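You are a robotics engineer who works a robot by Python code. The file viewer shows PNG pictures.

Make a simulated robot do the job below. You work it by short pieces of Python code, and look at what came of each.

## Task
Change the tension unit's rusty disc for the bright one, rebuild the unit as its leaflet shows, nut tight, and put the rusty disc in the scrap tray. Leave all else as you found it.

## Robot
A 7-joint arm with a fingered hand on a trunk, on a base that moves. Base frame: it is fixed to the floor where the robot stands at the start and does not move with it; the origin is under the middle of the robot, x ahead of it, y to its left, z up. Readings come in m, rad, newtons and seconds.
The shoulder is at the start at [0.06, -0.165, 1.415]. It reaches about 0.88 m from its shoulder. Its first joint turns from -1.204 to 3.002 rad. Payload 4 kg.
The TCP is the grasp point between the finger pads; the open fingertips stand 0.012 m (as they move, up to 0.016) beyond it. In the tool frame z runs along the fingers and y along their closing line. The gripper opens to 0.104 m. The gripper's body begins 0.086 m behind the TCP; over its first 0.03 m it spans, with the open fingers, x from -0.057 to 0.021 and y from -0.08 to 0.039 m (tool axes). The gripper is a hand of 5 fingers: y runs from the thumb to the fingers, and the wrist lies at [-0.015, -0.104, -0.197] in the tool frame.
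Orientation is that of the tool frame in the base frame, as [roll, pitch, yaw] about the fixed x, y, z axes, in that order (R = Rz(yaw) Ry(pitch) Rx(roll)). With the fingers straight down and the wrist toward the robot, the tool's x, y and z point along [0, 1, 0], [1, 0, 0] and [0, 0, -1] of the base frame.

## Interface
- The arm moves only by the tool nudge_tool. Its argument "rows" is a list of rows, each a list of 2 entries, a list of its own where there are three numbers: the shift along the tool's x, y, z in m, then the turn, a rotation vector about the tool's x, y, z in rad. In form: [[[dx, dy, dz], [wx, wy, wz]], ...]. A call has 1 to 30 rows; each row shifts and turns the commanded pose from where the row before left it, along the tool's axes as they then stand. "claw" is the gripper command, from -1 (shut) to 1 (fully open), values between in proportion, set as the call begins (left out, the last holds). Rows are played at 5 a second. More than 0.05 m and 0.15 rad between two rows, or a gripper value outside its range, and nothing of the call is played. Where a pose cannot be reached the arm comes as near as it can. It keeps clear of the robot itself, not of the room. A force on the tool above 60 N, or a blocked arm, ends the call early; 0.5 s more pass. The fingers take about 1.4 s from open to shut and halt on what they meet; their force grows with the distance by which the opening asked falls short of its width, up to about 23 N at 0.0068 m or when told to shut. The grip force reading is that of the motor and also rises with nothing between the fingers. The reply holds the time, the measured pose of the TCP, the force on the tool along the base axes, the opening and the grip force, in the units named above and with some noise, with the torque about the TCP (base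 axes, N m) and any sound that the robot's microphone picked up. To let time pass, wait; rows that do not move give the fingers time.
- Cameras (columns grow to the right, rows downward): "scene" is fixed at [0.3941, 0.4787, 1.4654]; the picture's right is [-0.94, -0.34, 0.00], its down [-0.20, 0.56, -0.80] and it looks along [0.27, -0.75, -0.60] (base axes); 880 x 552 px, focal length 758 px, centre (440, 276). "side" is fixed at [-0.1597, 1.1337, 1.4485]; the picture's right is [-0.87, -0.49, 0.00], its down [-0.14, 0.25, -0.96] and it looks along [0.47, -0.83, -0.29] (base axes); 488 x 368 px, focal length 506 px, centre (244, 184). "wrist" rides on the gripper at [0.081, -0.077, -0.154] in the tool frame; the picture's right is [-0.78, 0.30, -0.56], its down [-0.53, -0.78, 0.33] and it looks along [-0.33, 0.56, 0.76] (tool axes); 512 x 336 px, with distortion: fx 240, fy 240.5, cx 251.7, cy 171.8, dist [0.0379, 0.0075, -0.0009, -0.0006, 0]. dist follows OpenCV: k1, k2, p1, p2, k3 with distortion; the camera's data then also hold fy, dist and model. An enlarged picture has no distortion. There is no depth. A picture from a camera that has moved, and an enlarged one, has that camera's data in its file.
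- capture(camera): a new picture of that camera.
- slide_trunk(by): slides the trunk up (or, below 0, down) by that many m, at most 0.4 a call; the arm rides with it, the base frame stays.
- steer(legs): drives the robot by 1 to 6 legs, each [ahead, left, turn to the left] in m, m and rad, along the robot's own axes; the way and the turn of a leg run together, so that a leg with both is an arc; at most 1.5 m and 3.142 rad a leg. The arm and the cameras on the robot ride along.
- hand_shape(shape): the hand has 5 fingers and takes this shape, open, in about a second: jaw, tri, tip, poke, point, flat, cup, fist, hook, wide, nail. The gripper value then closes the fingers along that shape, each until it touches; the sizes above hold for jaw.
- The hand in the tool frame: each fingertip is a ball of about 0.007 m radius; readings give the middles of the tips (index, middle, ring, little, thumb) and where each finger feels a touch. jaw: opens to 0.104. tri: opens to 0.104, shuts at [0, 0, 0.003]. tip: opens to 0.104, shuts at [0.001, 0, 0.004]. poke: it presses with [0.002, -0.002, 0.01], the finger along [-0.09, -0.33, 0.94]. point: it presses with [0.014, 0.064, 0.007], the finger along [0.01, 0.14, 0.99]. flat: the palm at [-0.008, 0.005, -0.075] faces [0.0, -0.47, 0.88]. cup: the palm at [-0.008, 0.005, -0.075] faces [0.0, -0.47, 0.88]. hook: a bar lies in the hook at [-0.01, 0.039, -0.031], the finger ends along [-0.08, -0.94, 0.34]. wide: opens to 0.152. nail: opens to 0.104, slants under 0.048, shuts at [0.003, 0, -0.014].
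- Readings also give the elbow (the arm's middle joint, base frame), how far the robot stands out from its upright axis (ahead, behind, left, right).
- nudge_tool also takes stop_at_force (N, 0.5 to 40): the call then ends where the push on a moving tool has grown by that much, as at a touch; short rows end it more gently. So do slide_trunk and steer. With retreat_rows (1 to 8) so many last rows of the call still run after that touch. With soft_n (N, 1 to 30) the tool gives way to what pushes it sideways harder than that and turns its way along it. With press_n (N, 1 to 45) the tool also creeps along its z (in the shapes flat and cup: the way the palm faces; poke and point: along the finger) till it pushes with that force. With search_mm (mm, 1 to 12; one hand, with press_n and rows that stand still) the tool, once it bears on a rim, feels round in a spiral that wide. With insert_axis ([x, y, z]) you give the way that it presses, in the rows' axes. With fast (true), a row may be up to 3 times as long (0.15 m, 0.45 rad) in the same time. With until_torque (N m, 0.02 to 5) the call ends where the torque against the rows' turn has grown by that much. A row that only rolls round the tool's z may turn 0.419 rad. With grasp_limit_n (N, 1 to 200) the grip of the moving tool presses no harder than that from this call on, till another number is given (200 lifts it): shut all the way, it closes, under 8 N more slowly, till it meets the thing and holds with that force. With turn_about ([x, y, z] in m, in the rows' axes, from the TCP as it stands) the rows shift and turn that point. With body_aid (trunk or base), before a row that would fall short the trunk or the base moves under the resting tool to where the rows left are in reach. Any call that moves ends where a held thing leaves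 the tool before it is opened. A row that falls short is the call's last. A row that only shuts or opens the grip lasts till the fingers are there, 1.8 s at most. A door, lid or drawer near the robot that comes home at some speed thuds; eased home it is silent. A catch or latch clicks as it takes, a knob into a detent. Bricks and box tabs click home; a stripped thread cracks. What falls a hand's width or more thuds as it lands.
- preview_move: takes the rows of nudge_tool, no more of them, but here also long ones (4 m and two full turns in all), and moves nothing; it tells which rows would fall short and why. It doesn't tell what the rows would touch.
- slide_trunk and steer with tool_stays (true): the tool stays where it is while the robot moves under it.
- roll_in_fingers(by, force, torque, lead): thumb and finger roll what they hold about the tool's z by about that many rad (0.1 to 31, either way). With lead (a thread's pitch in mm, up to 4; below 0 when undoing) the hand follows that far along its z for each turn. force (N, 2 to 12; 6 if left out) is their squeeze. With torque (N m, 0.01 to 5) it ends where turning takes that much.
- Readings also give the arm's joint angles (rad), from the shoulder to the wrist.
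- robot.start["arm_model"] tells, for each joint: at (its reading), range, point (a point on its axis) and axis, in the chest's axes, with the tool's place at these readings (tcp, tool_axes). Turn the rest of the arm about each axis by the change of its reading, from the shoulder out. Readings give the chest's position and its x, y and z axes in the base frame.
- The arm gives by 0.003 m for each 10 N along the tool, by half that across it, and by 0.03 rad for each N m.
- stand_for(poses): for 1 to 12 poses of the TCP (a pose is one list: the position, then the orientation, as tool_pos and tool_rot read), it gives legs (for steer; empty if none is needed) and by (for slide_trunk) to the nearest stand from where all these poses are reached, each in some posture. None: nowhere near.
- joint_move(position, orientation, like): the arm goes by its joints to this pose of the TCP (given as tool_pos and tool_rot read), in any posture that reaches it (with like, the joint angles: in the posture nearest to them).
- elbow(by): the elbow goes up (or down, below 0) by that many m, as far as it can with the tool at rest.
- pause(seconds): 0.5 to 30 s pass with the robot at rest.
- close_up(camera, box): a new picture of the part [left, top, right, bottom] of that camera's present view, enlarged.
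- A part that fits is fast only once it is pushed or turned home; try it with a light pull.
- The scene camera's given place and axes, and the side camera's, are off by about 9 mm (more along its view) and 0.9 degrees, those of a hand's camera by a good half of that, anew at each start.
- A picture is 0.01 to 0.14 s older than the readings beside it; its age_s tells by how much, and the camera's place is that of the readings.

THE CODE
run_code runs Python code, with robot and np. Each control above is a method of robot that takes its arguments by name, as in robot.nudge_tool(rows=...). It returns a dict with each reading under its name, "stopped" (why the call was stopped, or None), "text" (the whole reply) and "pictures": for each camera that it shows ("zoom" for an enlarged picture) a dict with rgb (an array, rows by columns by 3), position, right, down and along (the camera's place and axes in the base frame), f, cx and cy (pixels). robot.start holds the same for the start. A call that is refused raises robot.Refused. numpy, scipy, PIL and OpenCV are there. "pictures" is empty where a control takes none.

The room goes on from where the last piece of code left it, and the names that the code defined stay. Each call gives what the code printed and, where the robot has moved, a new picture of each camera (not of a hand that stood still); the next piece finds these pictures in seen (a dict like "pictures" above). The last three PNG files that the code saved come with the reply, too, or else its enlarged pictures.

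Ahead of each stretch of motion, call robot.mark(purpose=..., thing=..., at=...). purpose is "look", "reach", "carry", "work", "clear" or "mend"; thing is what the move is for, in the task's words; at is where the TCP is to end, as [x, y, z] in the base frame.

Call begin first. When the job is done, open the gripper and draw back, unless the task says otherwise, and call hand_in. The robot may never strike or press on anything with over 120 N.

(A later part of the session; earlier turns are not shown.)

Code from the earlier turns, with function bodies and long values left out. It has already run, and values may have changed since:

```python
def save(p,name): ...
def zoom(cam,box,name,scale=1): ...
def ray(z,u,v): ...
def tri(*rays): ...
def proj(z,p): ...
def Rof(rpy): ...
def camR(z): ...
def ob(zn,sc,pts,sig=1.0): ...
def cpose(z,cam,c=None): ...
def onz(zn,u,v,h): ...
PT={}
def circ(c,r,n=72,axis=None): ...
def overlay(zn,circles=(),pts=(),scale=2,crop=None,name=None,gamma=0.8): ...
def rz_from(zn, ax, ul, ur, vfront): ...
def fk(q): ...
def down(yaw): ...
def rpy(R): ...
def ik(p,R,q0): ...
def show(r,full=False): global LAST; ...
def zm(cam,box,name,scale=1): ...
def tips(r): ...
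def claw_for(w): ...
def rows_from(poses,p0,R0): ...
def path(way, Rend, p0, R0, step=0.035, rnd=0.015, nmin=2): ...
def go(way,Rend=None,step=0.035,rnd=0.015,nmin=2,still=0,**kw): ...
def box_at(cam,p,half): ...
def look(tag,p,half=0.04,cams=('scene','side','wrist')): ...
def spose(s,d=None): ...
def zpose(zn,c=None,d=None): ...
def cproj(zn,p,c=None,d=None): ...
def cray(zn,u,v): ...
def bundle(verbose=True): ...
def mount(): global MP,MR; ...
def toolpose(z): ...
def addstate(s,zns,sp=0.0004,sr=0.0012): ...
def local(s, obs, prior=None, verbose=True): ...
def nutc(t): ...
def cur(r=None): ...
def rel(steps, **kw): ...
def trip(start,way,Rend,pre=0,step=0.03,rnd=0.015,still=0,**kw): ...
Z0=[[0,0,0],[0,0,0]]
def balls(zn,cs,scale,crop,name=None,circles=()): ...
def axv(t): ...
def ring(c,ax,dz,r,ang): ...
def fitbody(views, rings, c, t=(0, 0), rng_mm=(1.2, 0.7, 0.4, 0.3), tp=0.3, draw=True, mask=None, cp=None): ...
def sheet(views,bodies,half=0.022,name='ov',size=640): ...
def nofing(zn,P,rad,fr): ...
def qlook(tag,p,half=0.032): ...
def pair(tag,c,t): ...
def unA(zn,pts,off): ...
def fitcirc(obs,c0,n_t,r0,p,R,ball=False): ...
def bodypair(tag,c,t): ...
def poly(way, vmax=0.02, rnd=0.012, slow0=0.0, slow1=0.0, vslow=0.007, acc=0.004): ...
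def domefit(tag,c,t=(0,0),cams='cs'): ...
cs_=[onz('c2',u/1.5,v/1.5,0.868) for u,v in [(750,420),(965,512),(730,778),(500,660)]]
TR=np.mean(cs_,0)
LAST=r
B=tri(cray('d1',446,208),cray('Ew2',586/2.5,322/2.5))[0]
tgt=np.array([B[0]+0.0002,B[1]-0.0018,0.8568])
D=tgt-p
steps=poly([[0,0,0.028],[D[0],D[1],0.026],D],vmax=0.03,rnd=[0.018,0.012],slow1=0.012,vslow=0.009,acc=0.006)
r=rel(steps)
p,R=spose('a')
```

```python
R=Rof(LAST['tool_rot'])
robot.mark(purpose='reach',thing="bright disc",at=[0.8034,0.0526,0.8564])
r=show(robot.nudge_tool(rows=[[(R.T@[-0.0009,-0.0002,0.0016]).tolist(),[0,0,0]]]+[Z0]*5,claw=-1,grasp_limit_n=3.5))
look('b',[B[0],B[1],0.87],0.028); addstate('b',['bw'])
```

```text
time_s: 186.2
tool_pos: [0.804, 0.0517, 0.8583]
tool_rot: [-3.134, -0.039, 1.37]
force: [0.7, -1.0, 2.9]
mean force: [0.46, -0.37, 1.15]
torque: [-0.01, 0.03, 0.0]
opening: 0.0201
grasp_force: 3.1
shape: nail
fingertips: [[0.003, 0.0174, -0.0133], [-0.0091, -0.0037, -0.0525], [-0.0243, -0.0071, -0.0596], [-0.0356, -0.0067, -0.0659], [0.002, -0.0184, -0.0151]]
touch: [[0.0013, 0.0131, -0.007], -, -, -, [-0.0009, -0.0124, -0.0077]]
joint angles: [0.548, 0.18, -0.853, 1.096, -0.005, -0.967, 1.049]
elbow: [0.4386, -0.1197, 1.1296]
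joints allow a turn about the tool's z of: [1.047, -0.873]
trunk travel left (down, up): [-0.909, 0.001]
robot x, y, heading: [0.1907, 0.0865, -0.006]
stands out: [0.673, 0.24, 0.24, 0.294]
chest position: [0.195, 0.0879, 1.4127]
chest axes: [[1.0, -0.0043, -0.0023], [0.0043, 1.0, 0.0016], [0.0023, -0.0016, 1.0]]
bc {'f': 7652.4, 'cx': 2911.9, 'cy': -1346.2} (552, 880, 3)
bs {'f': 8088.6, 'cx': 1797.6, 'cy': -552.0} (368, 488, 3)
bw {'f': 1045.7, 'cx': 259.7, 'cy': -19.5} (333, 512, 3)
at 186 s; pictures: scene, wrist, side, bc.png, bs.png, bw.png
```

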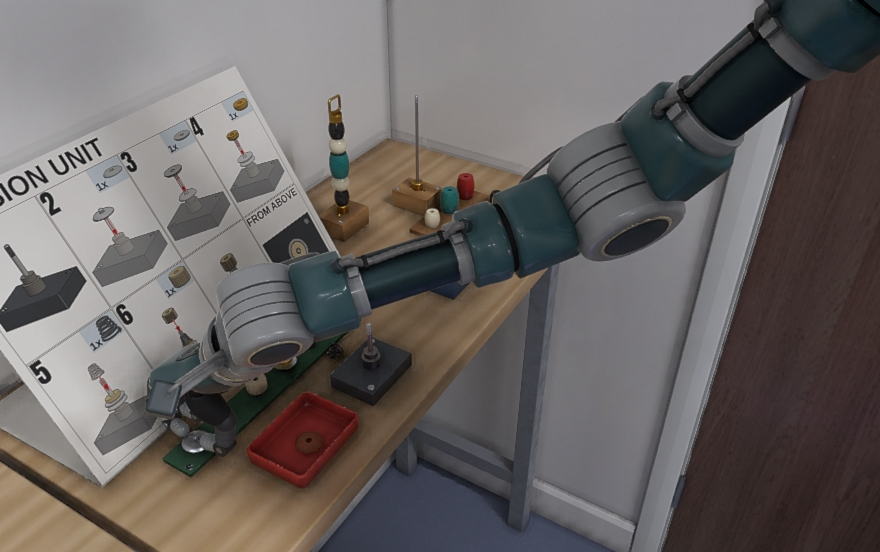

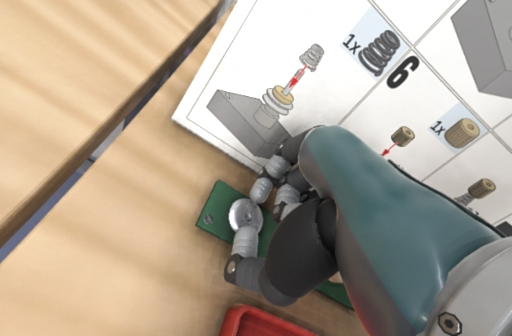

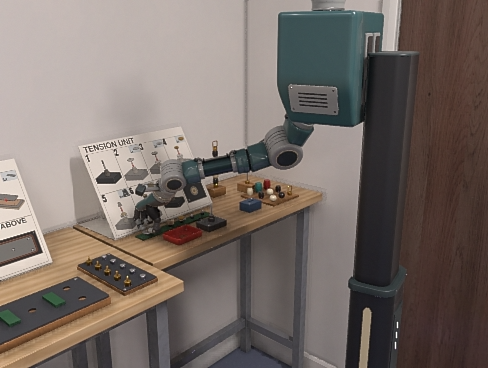

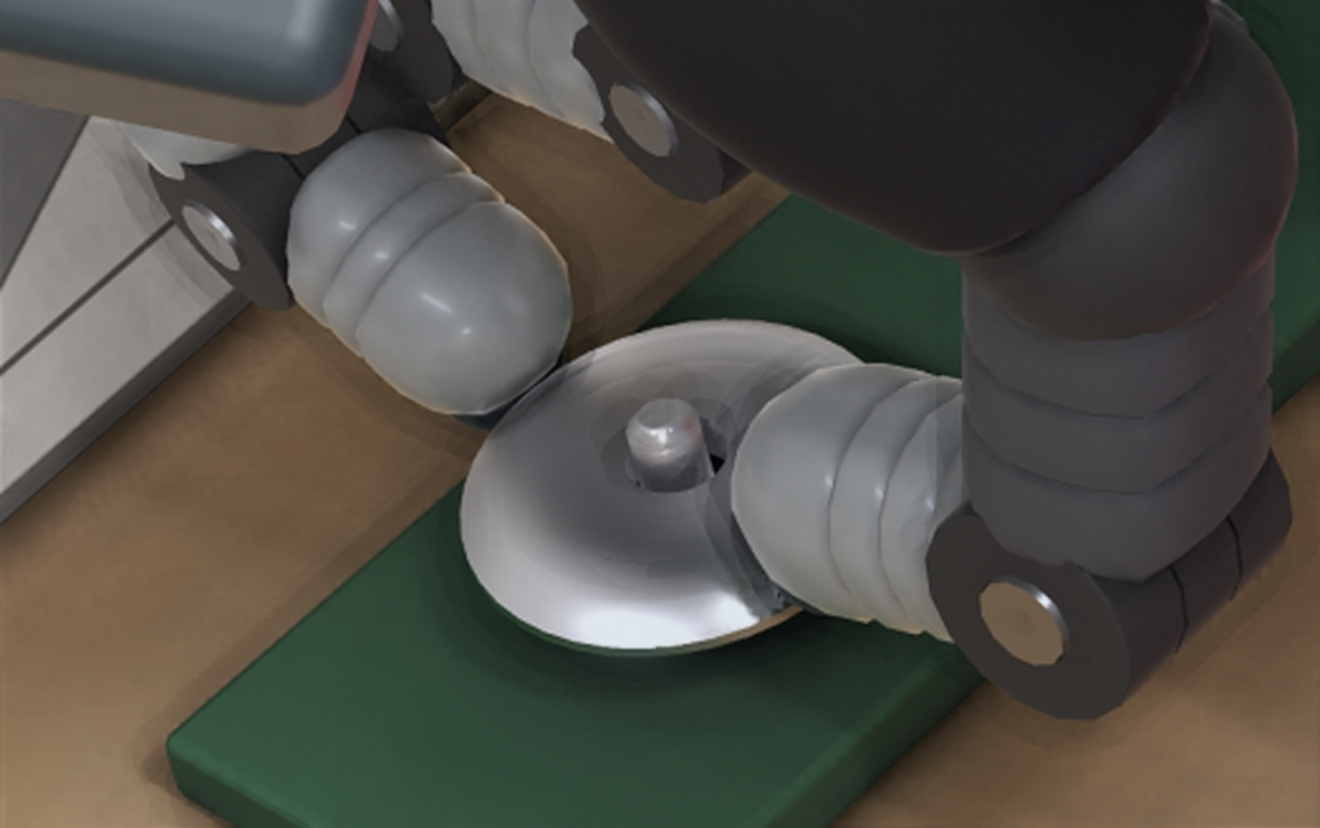

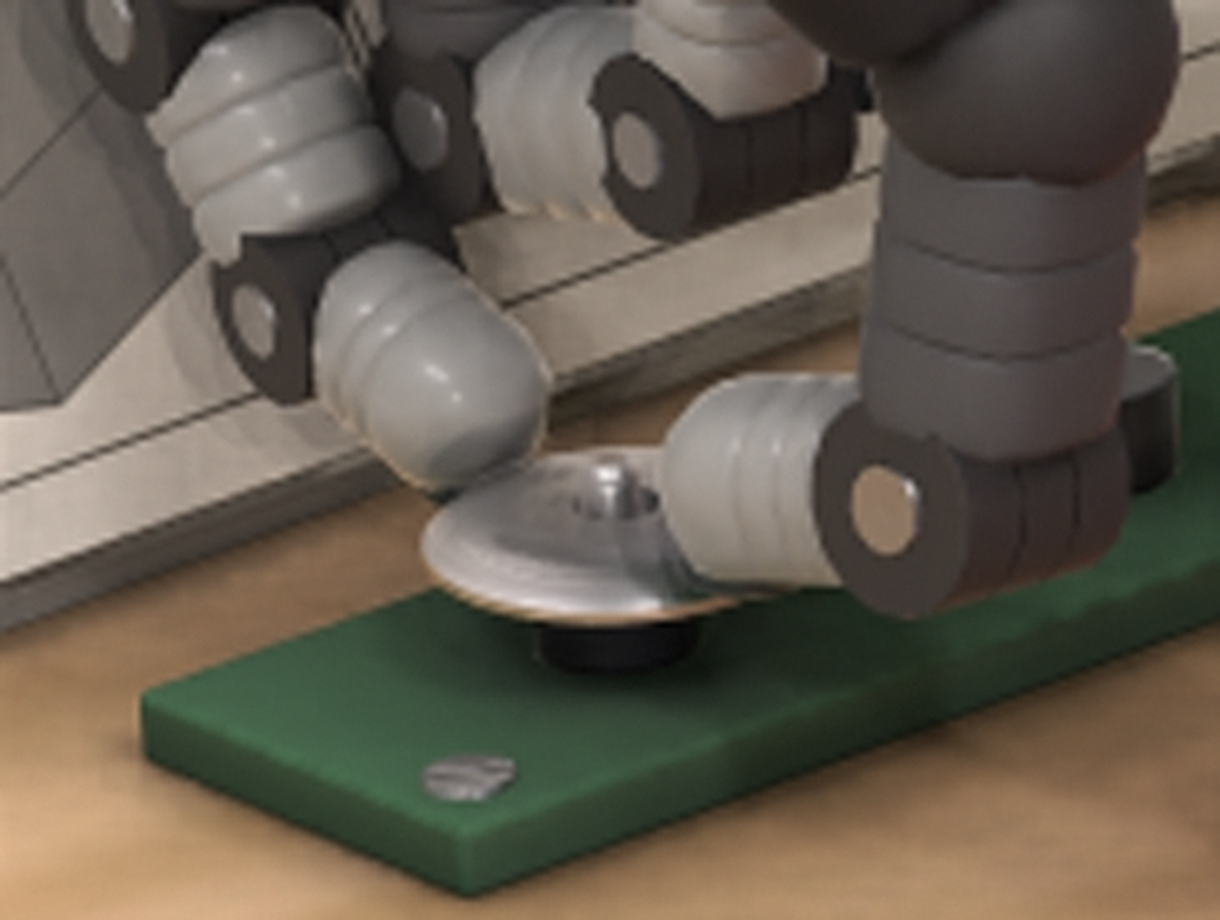

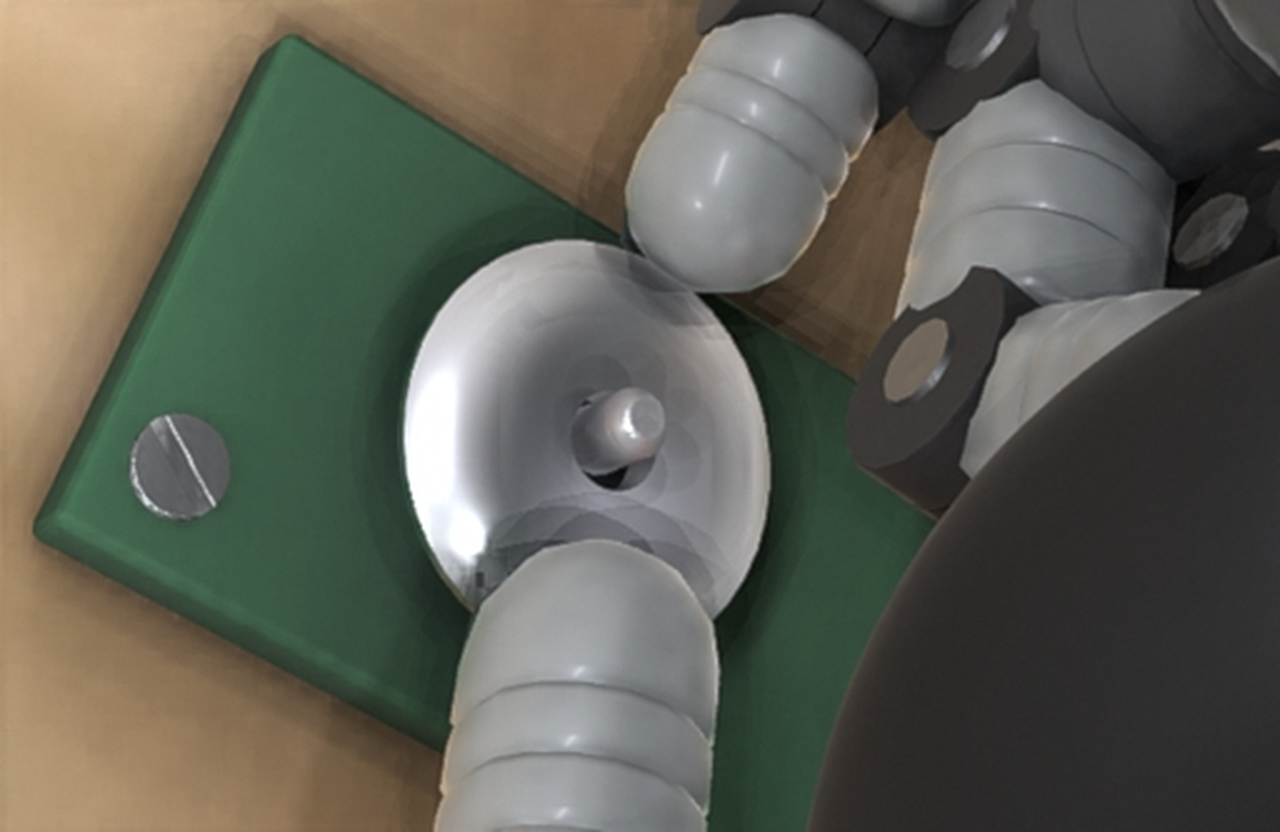

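```python
o=local('b',{'bw':(2.5,dict(p1=(641,413),ss1=(180,467),hm=(917,360))),'bc':(1.5,dict(ht=(1022,622),hm=(642,119),hi=(211,235))),'bs':(2.5,dict(ht=(884,510),hm=(636,151),hi=(253,321)))})
p,R=spose('b'); print('rim bottom centre in tool',R.T@(np.array([B[0],B[1],0.8634])-p))
tgt=np.array([B[0]+0.0002,B[1]-0.0018,0.8562]); D=tgt-p; print(D)
robot.mark(purpose='mend',thing="bright disc",at=tgt.tolist())
r=rel([[0,0,0],[0,0,0],D,[0,0,0],[0,0,0],[0,0,0]],claw=claw_for(0.034))
look('c',[B[0],B[1],0.87],0.028); addstate('c',['cw'])
```

```text
hand [0.8032 0.0519 0.8588] off [-0.0001  0.0012 -0.001  -0.     -0.0003 -0.0008] res [ 0.3  1.9 -0.1 -1.7 -0.7 -0.1  0.1 -0.  -0.1 -0.4 -0.   0.  -0.1  0.
  0.5  0.   0.1  0. ]
hi [0.8387 0.0533 0.8741] tool [ 0.0091  0.0344 -0.0153]
hm [0.8036 0.0486 0.8931] tool [-0.0018  0.0007 -0.0345]
ht [0.7649 0.0677 0.8787] tool [ 0.0085 -0.0408 -0.0192]
rim bottom centre in tool [ 0.0023 -0.0002 -0.0045]
[ 0.0005  0.0003 -0.0026]
time_s: 188.4
tool_pos: [0.8037, 0.0527, 0.8559]
tool_rot: [-3.134, -0.039, 1.37]
force: [-0.7, 0.0, -0.3]
mean force: [0.18, -0.31, 0.12]
torque: [-0.01, 0.0, 0.0]
opening: 0.0337
grasp_force: 0.0
shape: nail
fingertips: [[0.0014, 0.0237, -0.0136], [-0.0086, -0.0041, -0.0486], [-0.025, -0.0069, -0.0568], [-0.0365, -0.0075, -0.0617], [0.0011, -0.025, -0.0162]]
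joint angles: [0.546, 0.175, -0.853, 1.084, -0.012, -0.958, 1.054]
elbow: [0.44, -0.1207, 1.1322]
joints allow a turn about the tool's z of: [1.047, -0.873]
trunk travel left (down, up): [-0.909, 0.001]
robot x, y, heading: [0.1906, 0.0865, -0.006]
stands out: [0.678, 0.24, 0.24, 0.292]
chest position: [0.1952, 0.0882, 1.4127]
chest axes: [[1.0, -0.0041, -0.0025], [0.0041, 1.0, 0.0015], [0.0025, -0.0015, 1.0]]
stopped: None
cc {'f': 7652.4, 'cx': 2911.9, 'cy': -1346.2} (552, 880, 3)
cs {'f': 8088.6, 'cx': 1797.6, 'cy': -552.0} (368, 488, 3)
cw {'f': 1038.0, 'cx': 246.8, 'cy': -15.1} (333, 512, 3)
at 188 s; pictures: scene, wrist, side, cc.png, cs.png, cw.png
```

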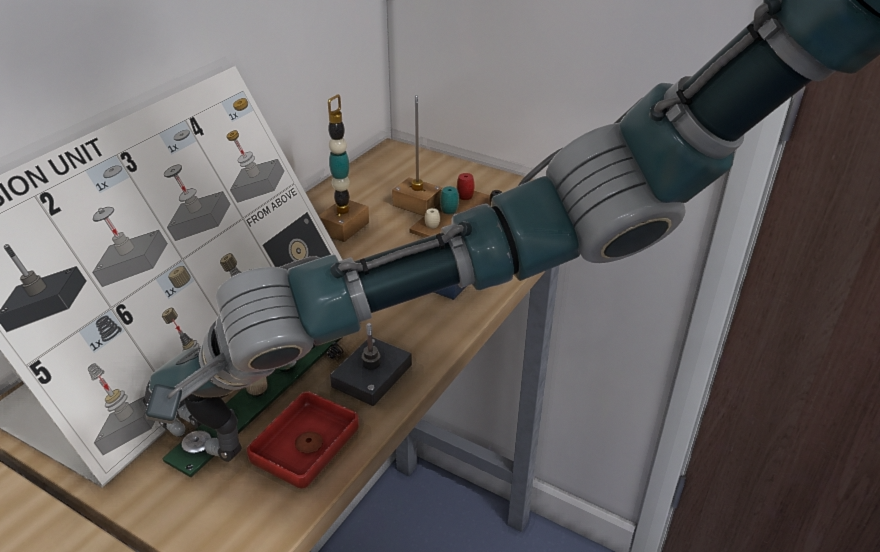

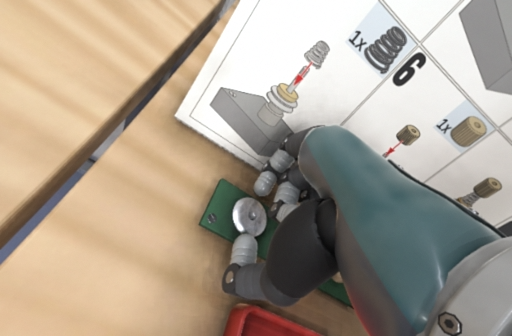

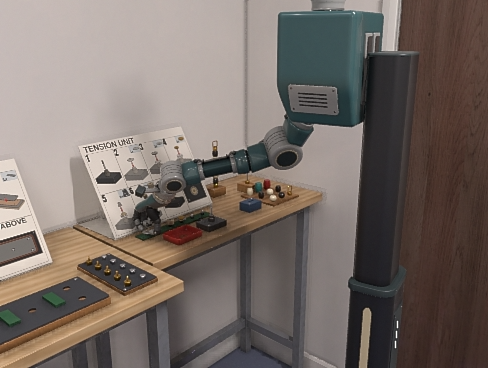

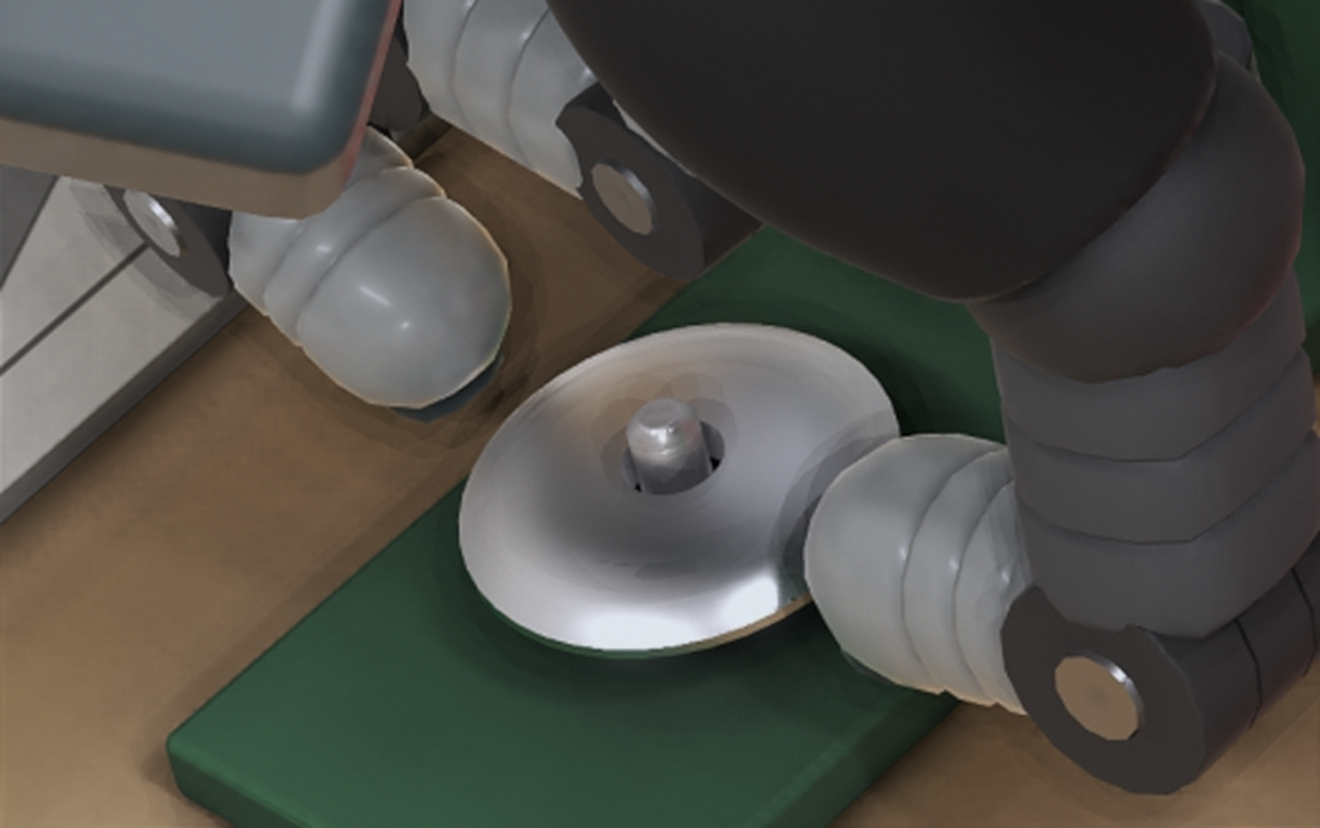

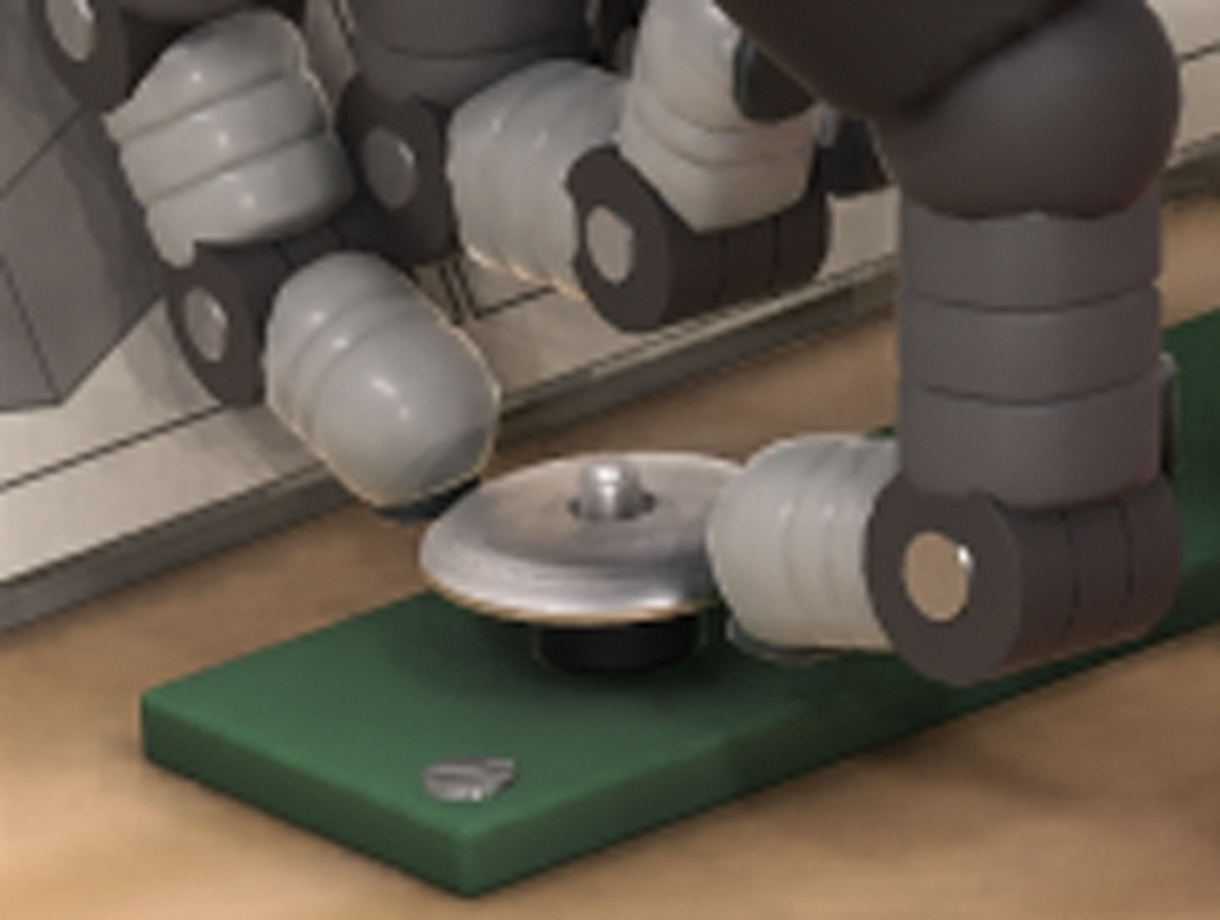

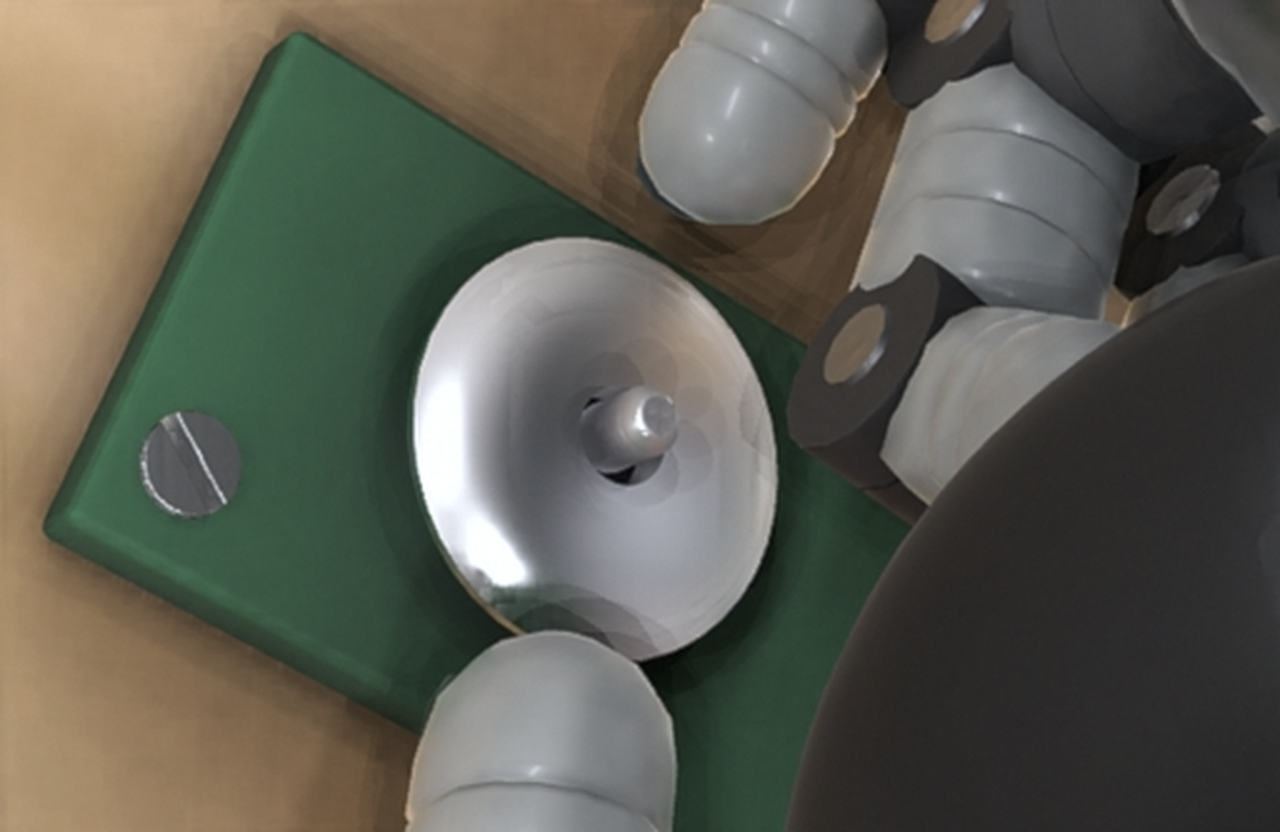

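```python
o=local('c',{'cw':(2.5,dict(p1=(655,412),ss1=(190,463),hm=(855,344))),'cc':(1.5,dict(ht=(1098,698),hm=(622,198))),'cs':(2.5,dict(ht=(937,576),hm=(609,244)))})
p,R=spose('c'); print('rim bottom centre in tool',R.T@(np.array([B[0],B[1],0.8634])-p))
robot.mark(purpose='reach',thing="bright disc",at=p.tolist())
r=show(robot.nudge_tool(rows=[Z0],claw=-1,grasp_limit_n=3.5))
look('d',[B[0],B[1],0.87],0.028); addstate('d',['dw'])
```

```text
hand [0.8031 0.0531 0.8548] off [-0.0005  0.0005 -0.001  -0.0002 -0.     -0.0002] res [ 0.1  1.6  0.5 -0.7 -0.9 -0.7  0.1 -0.   0.5 -0.3 -0.1  0.  -0.  -0.2]
hm [0.8062 0.0494 0.8854] tool [-0.0018  0.0035 -0.0307]
ht [0.7589 0.0692 0.8752] tool [ 0.0077 -0.0467 -0.0196]
rim bottom centre in tool [ 0.0013  0.0001 -0.0085]
time_s: 189.8
tool_pos: [0.8043, 0.0534, 0.8554]
tool_rot: [-3.132, -0.042, 1.37]
force: [0.0, -0.1, 2.3]
mean force: [0.18, 0.18, 0.81]
torque: [0.02, -0.02, -0.03]
opening: 0.0225
grasp_force: 3.0
shape: nail
fingertips: [[0.0033, 0.0173, -0.0133], [-0.009, -0.004, -0.0535], [-0.0244, -0.0068, -0.0593], [-0.0359, -0.0075, -0.0653], [0.0023, -0.0198, -0.014]]
touch: [[0.0004, 0.0127, -0.009], -, -, -, [0.0011, -0.0152, -0.0101]]
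joint angles: [0.546, 0.175, -0.853, 1.086, -0.01, -0.958, 1.052]
elbow: [0.44, -0.1207, 1.1322]
joints allow a turn about the tool's z of: [1.047, -0.873]
trunk travel left (down, up): [-0.909, 0.001]
robot x, y, heading: [0.1906, 0.0865, -0.006]
stands out: [0.673, 0.24, 0.24, 0.292]
chest position: [0.1949, 0.0883, 1.4127]
chest axes: [[1.0, -0.0041, -0.0023], [0.0041, 1.0, 0.0014], [0.0023, -0.0014, 1.0]]
dc {'f': 7652.4, 'cx': 2911.9, 'cy': -1346.2} (552, 880, 3)
ds {'f': 8088.6, 'cx': 1797.6, 'cy': -552.0} (368, 488, 3)
dw {'f': 1035.8, 'cx': 242.6, 'cy': -18.6} (333, 512, 3)
at 190 s; pictures: scene, wrist, side, dc.png, ds.png, dw.png
```

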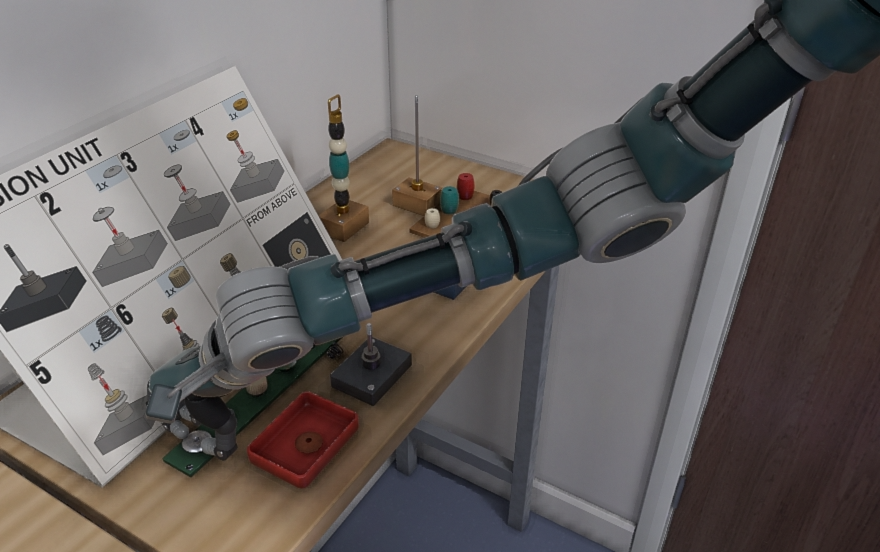

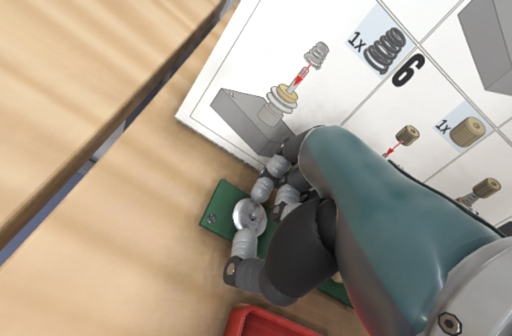

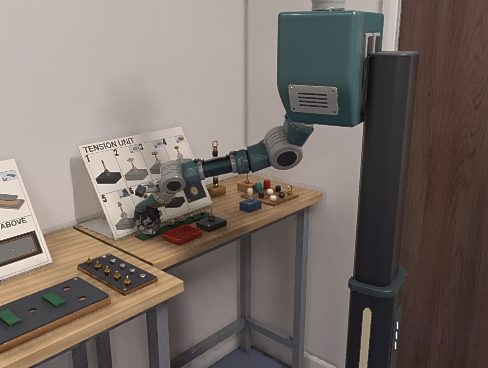

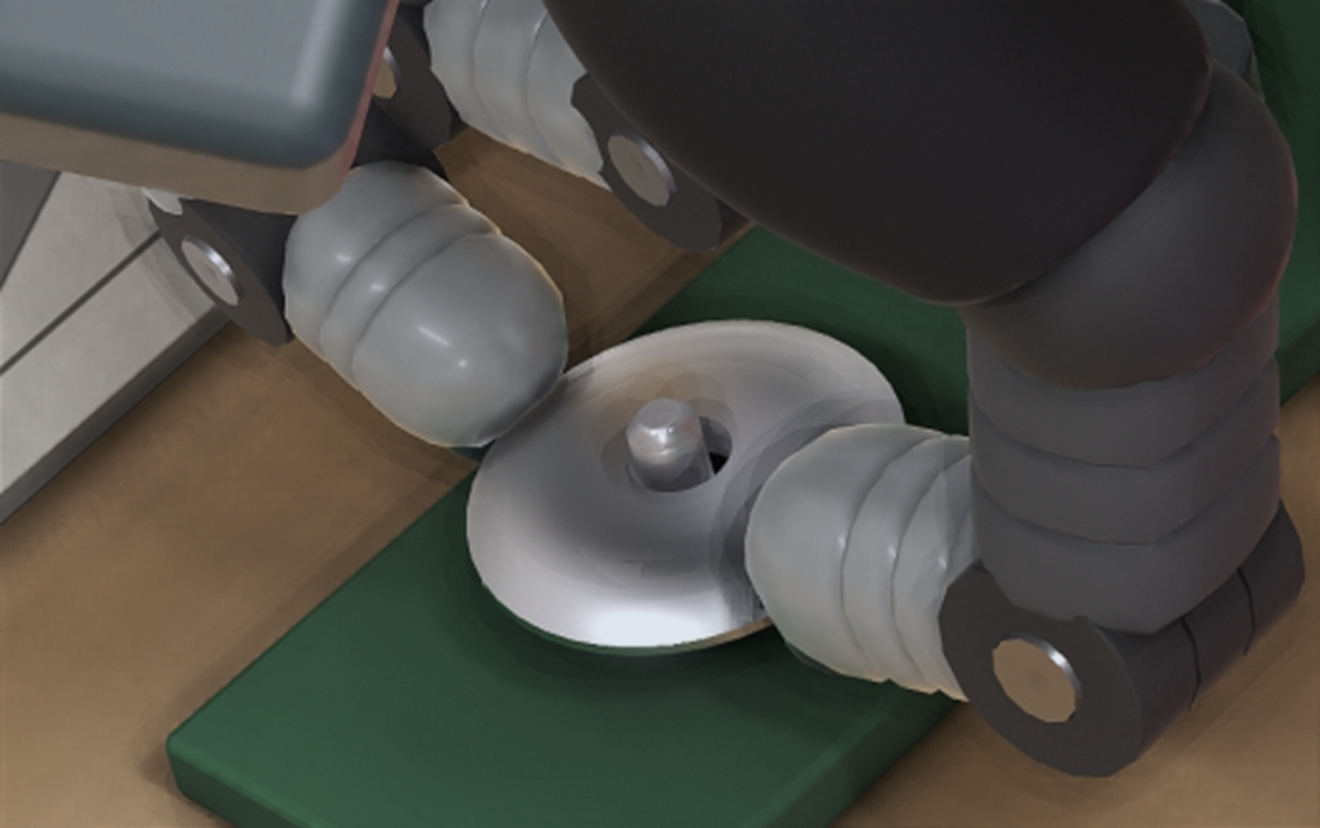

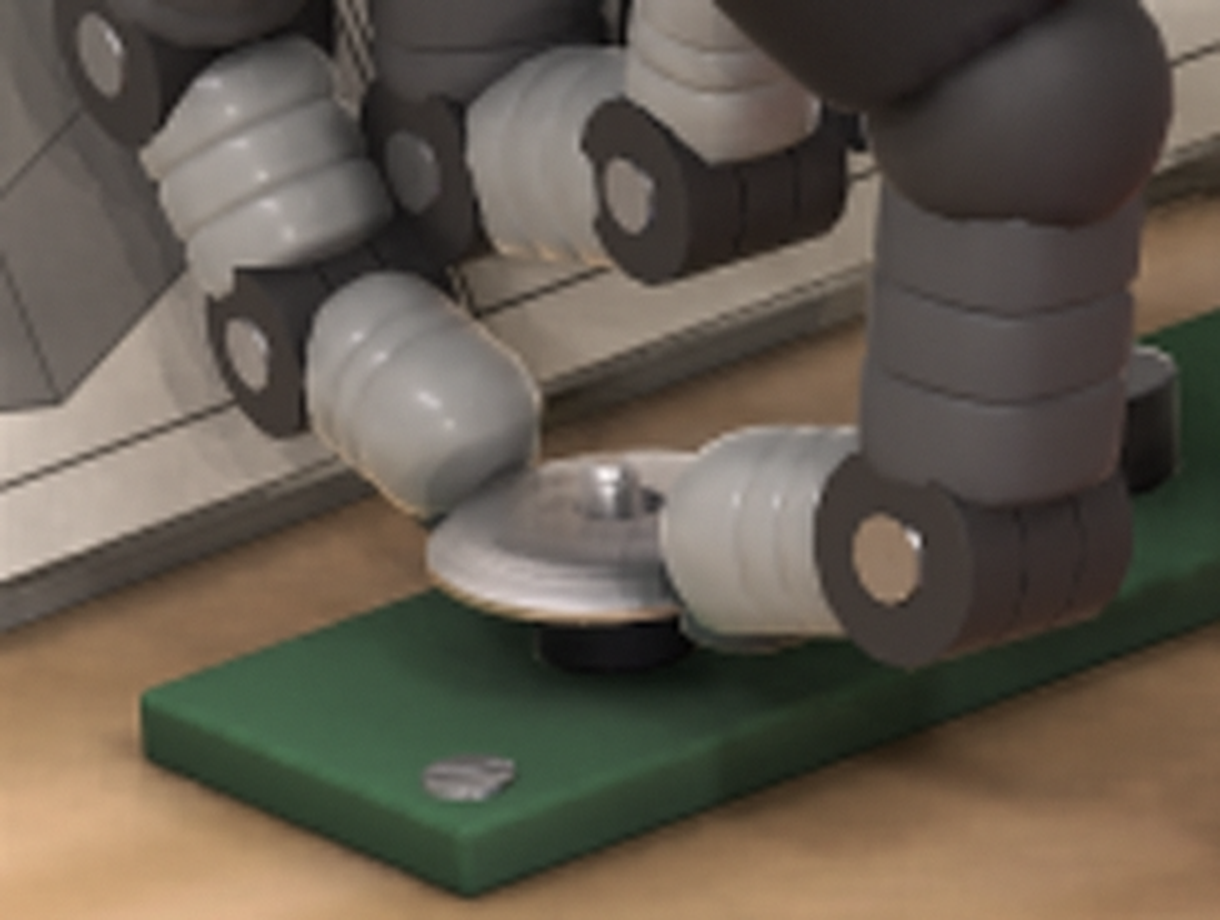

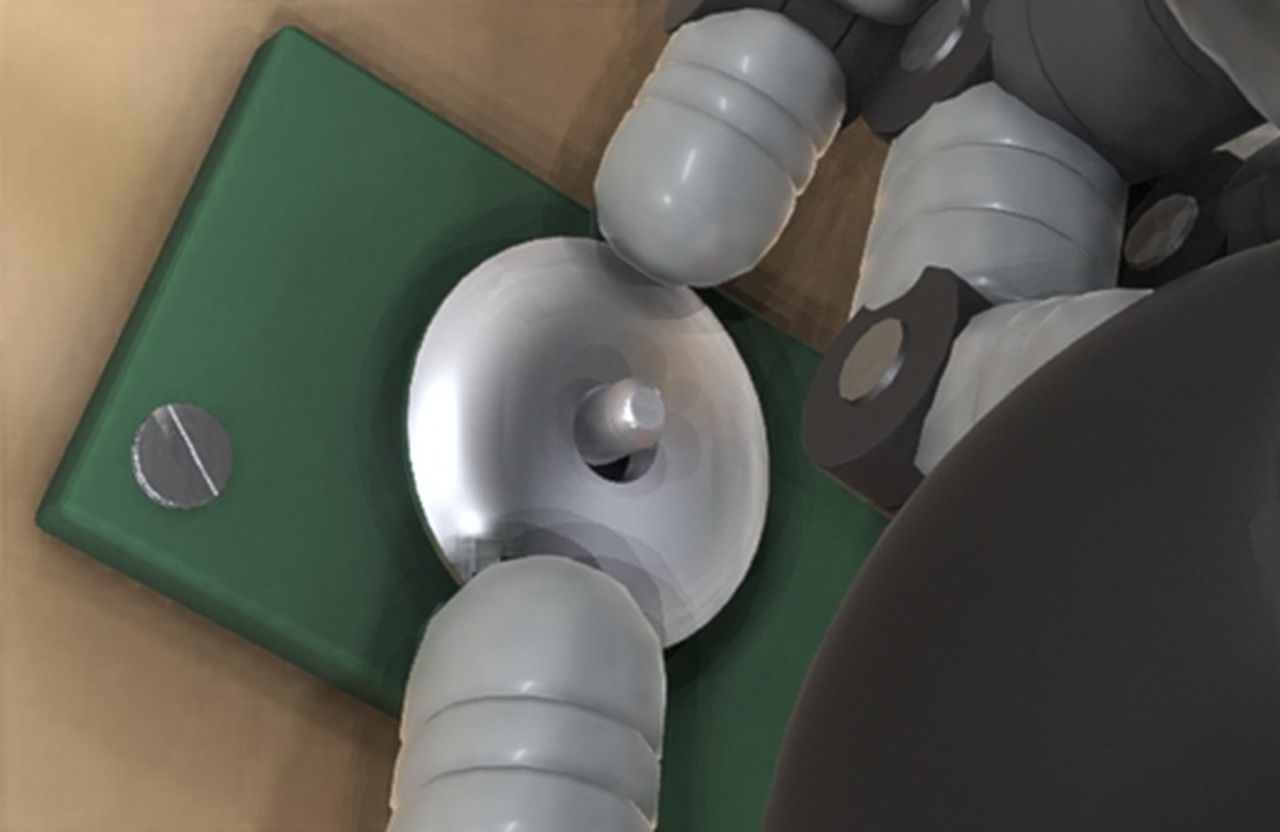

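```python
robot.mark(purpose='carry',thing="bright disc",at=[0.8035,0.0528,0.8605])
r=rel([[0,0,0.001],[0,0,0.0015],[0,0,0.0015],[0,0,0.0005],[0,0,0],[0,0,0]])
look('e',[B[0],B[1],0.872],0.028); addstate('e',['ew'])
```

```text
time_s: 191.1
tool_pos: [0.8034, 0.0537, 0.8594]
tool_rot: [-3.134, -0.041, 1.369]
force: [-0.8, -0.4, -0.5]
mean force: [-0.11, 0.24, 0.19]
torque: [0.01, 0.04, -0.02]
opening: 0.0222
grasp_force: 3.8
shape: nail
fingertips: [[0.0033, 0.0173, -0.0133], [-0.009, -0.004, -0.0535], [-0.0245, -0.0069, -0.0617], [-0.0369, -0.0067, -0.0666], [0.0023, -0.0198, -0.014]]
touch: [[0.0, 0.0132, -0.0094], -, -, -, [0.0028, -0.0155, -0.0087]]
joint angles: [0.546, 0.18, -0.852, 1.101, -0.007, -0.972, 1.049]
elbow: [0.4372, -0.1232, 1.1299]
joints allow a turn about the tool's z of: [1.047, -0.873]
trunk travel left (down, up): [-0.909, 0.001]
robot x, y, heading: [0.1906, 0.0865, -0.006]
stands out: [0.674, 0.24, 0.24, 0.293]
chest position: [0.1953, 0.0882, 1.4127]
chest axes: [[1.0, -0.0041, -0.0026], [0.0041, 1.0, 0.0015], [0.0026, -0.0015, 1.0]]
stopped: None
ec {'f': 7638.4, 'cx': 2910.9, 'cy': -1329.6} (552, 880, 3)
es {'f': 8088.6, 'cx': 1798.4, 'cy': -542.4} (368, 488, 3)
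ew {'f': 1049.0, 'cx': 246.7, 'cy': -18.8} (333, 512, 3)
at 191 s; pictures: scene, wrist, side, ec.png, es.png, ew.png
```

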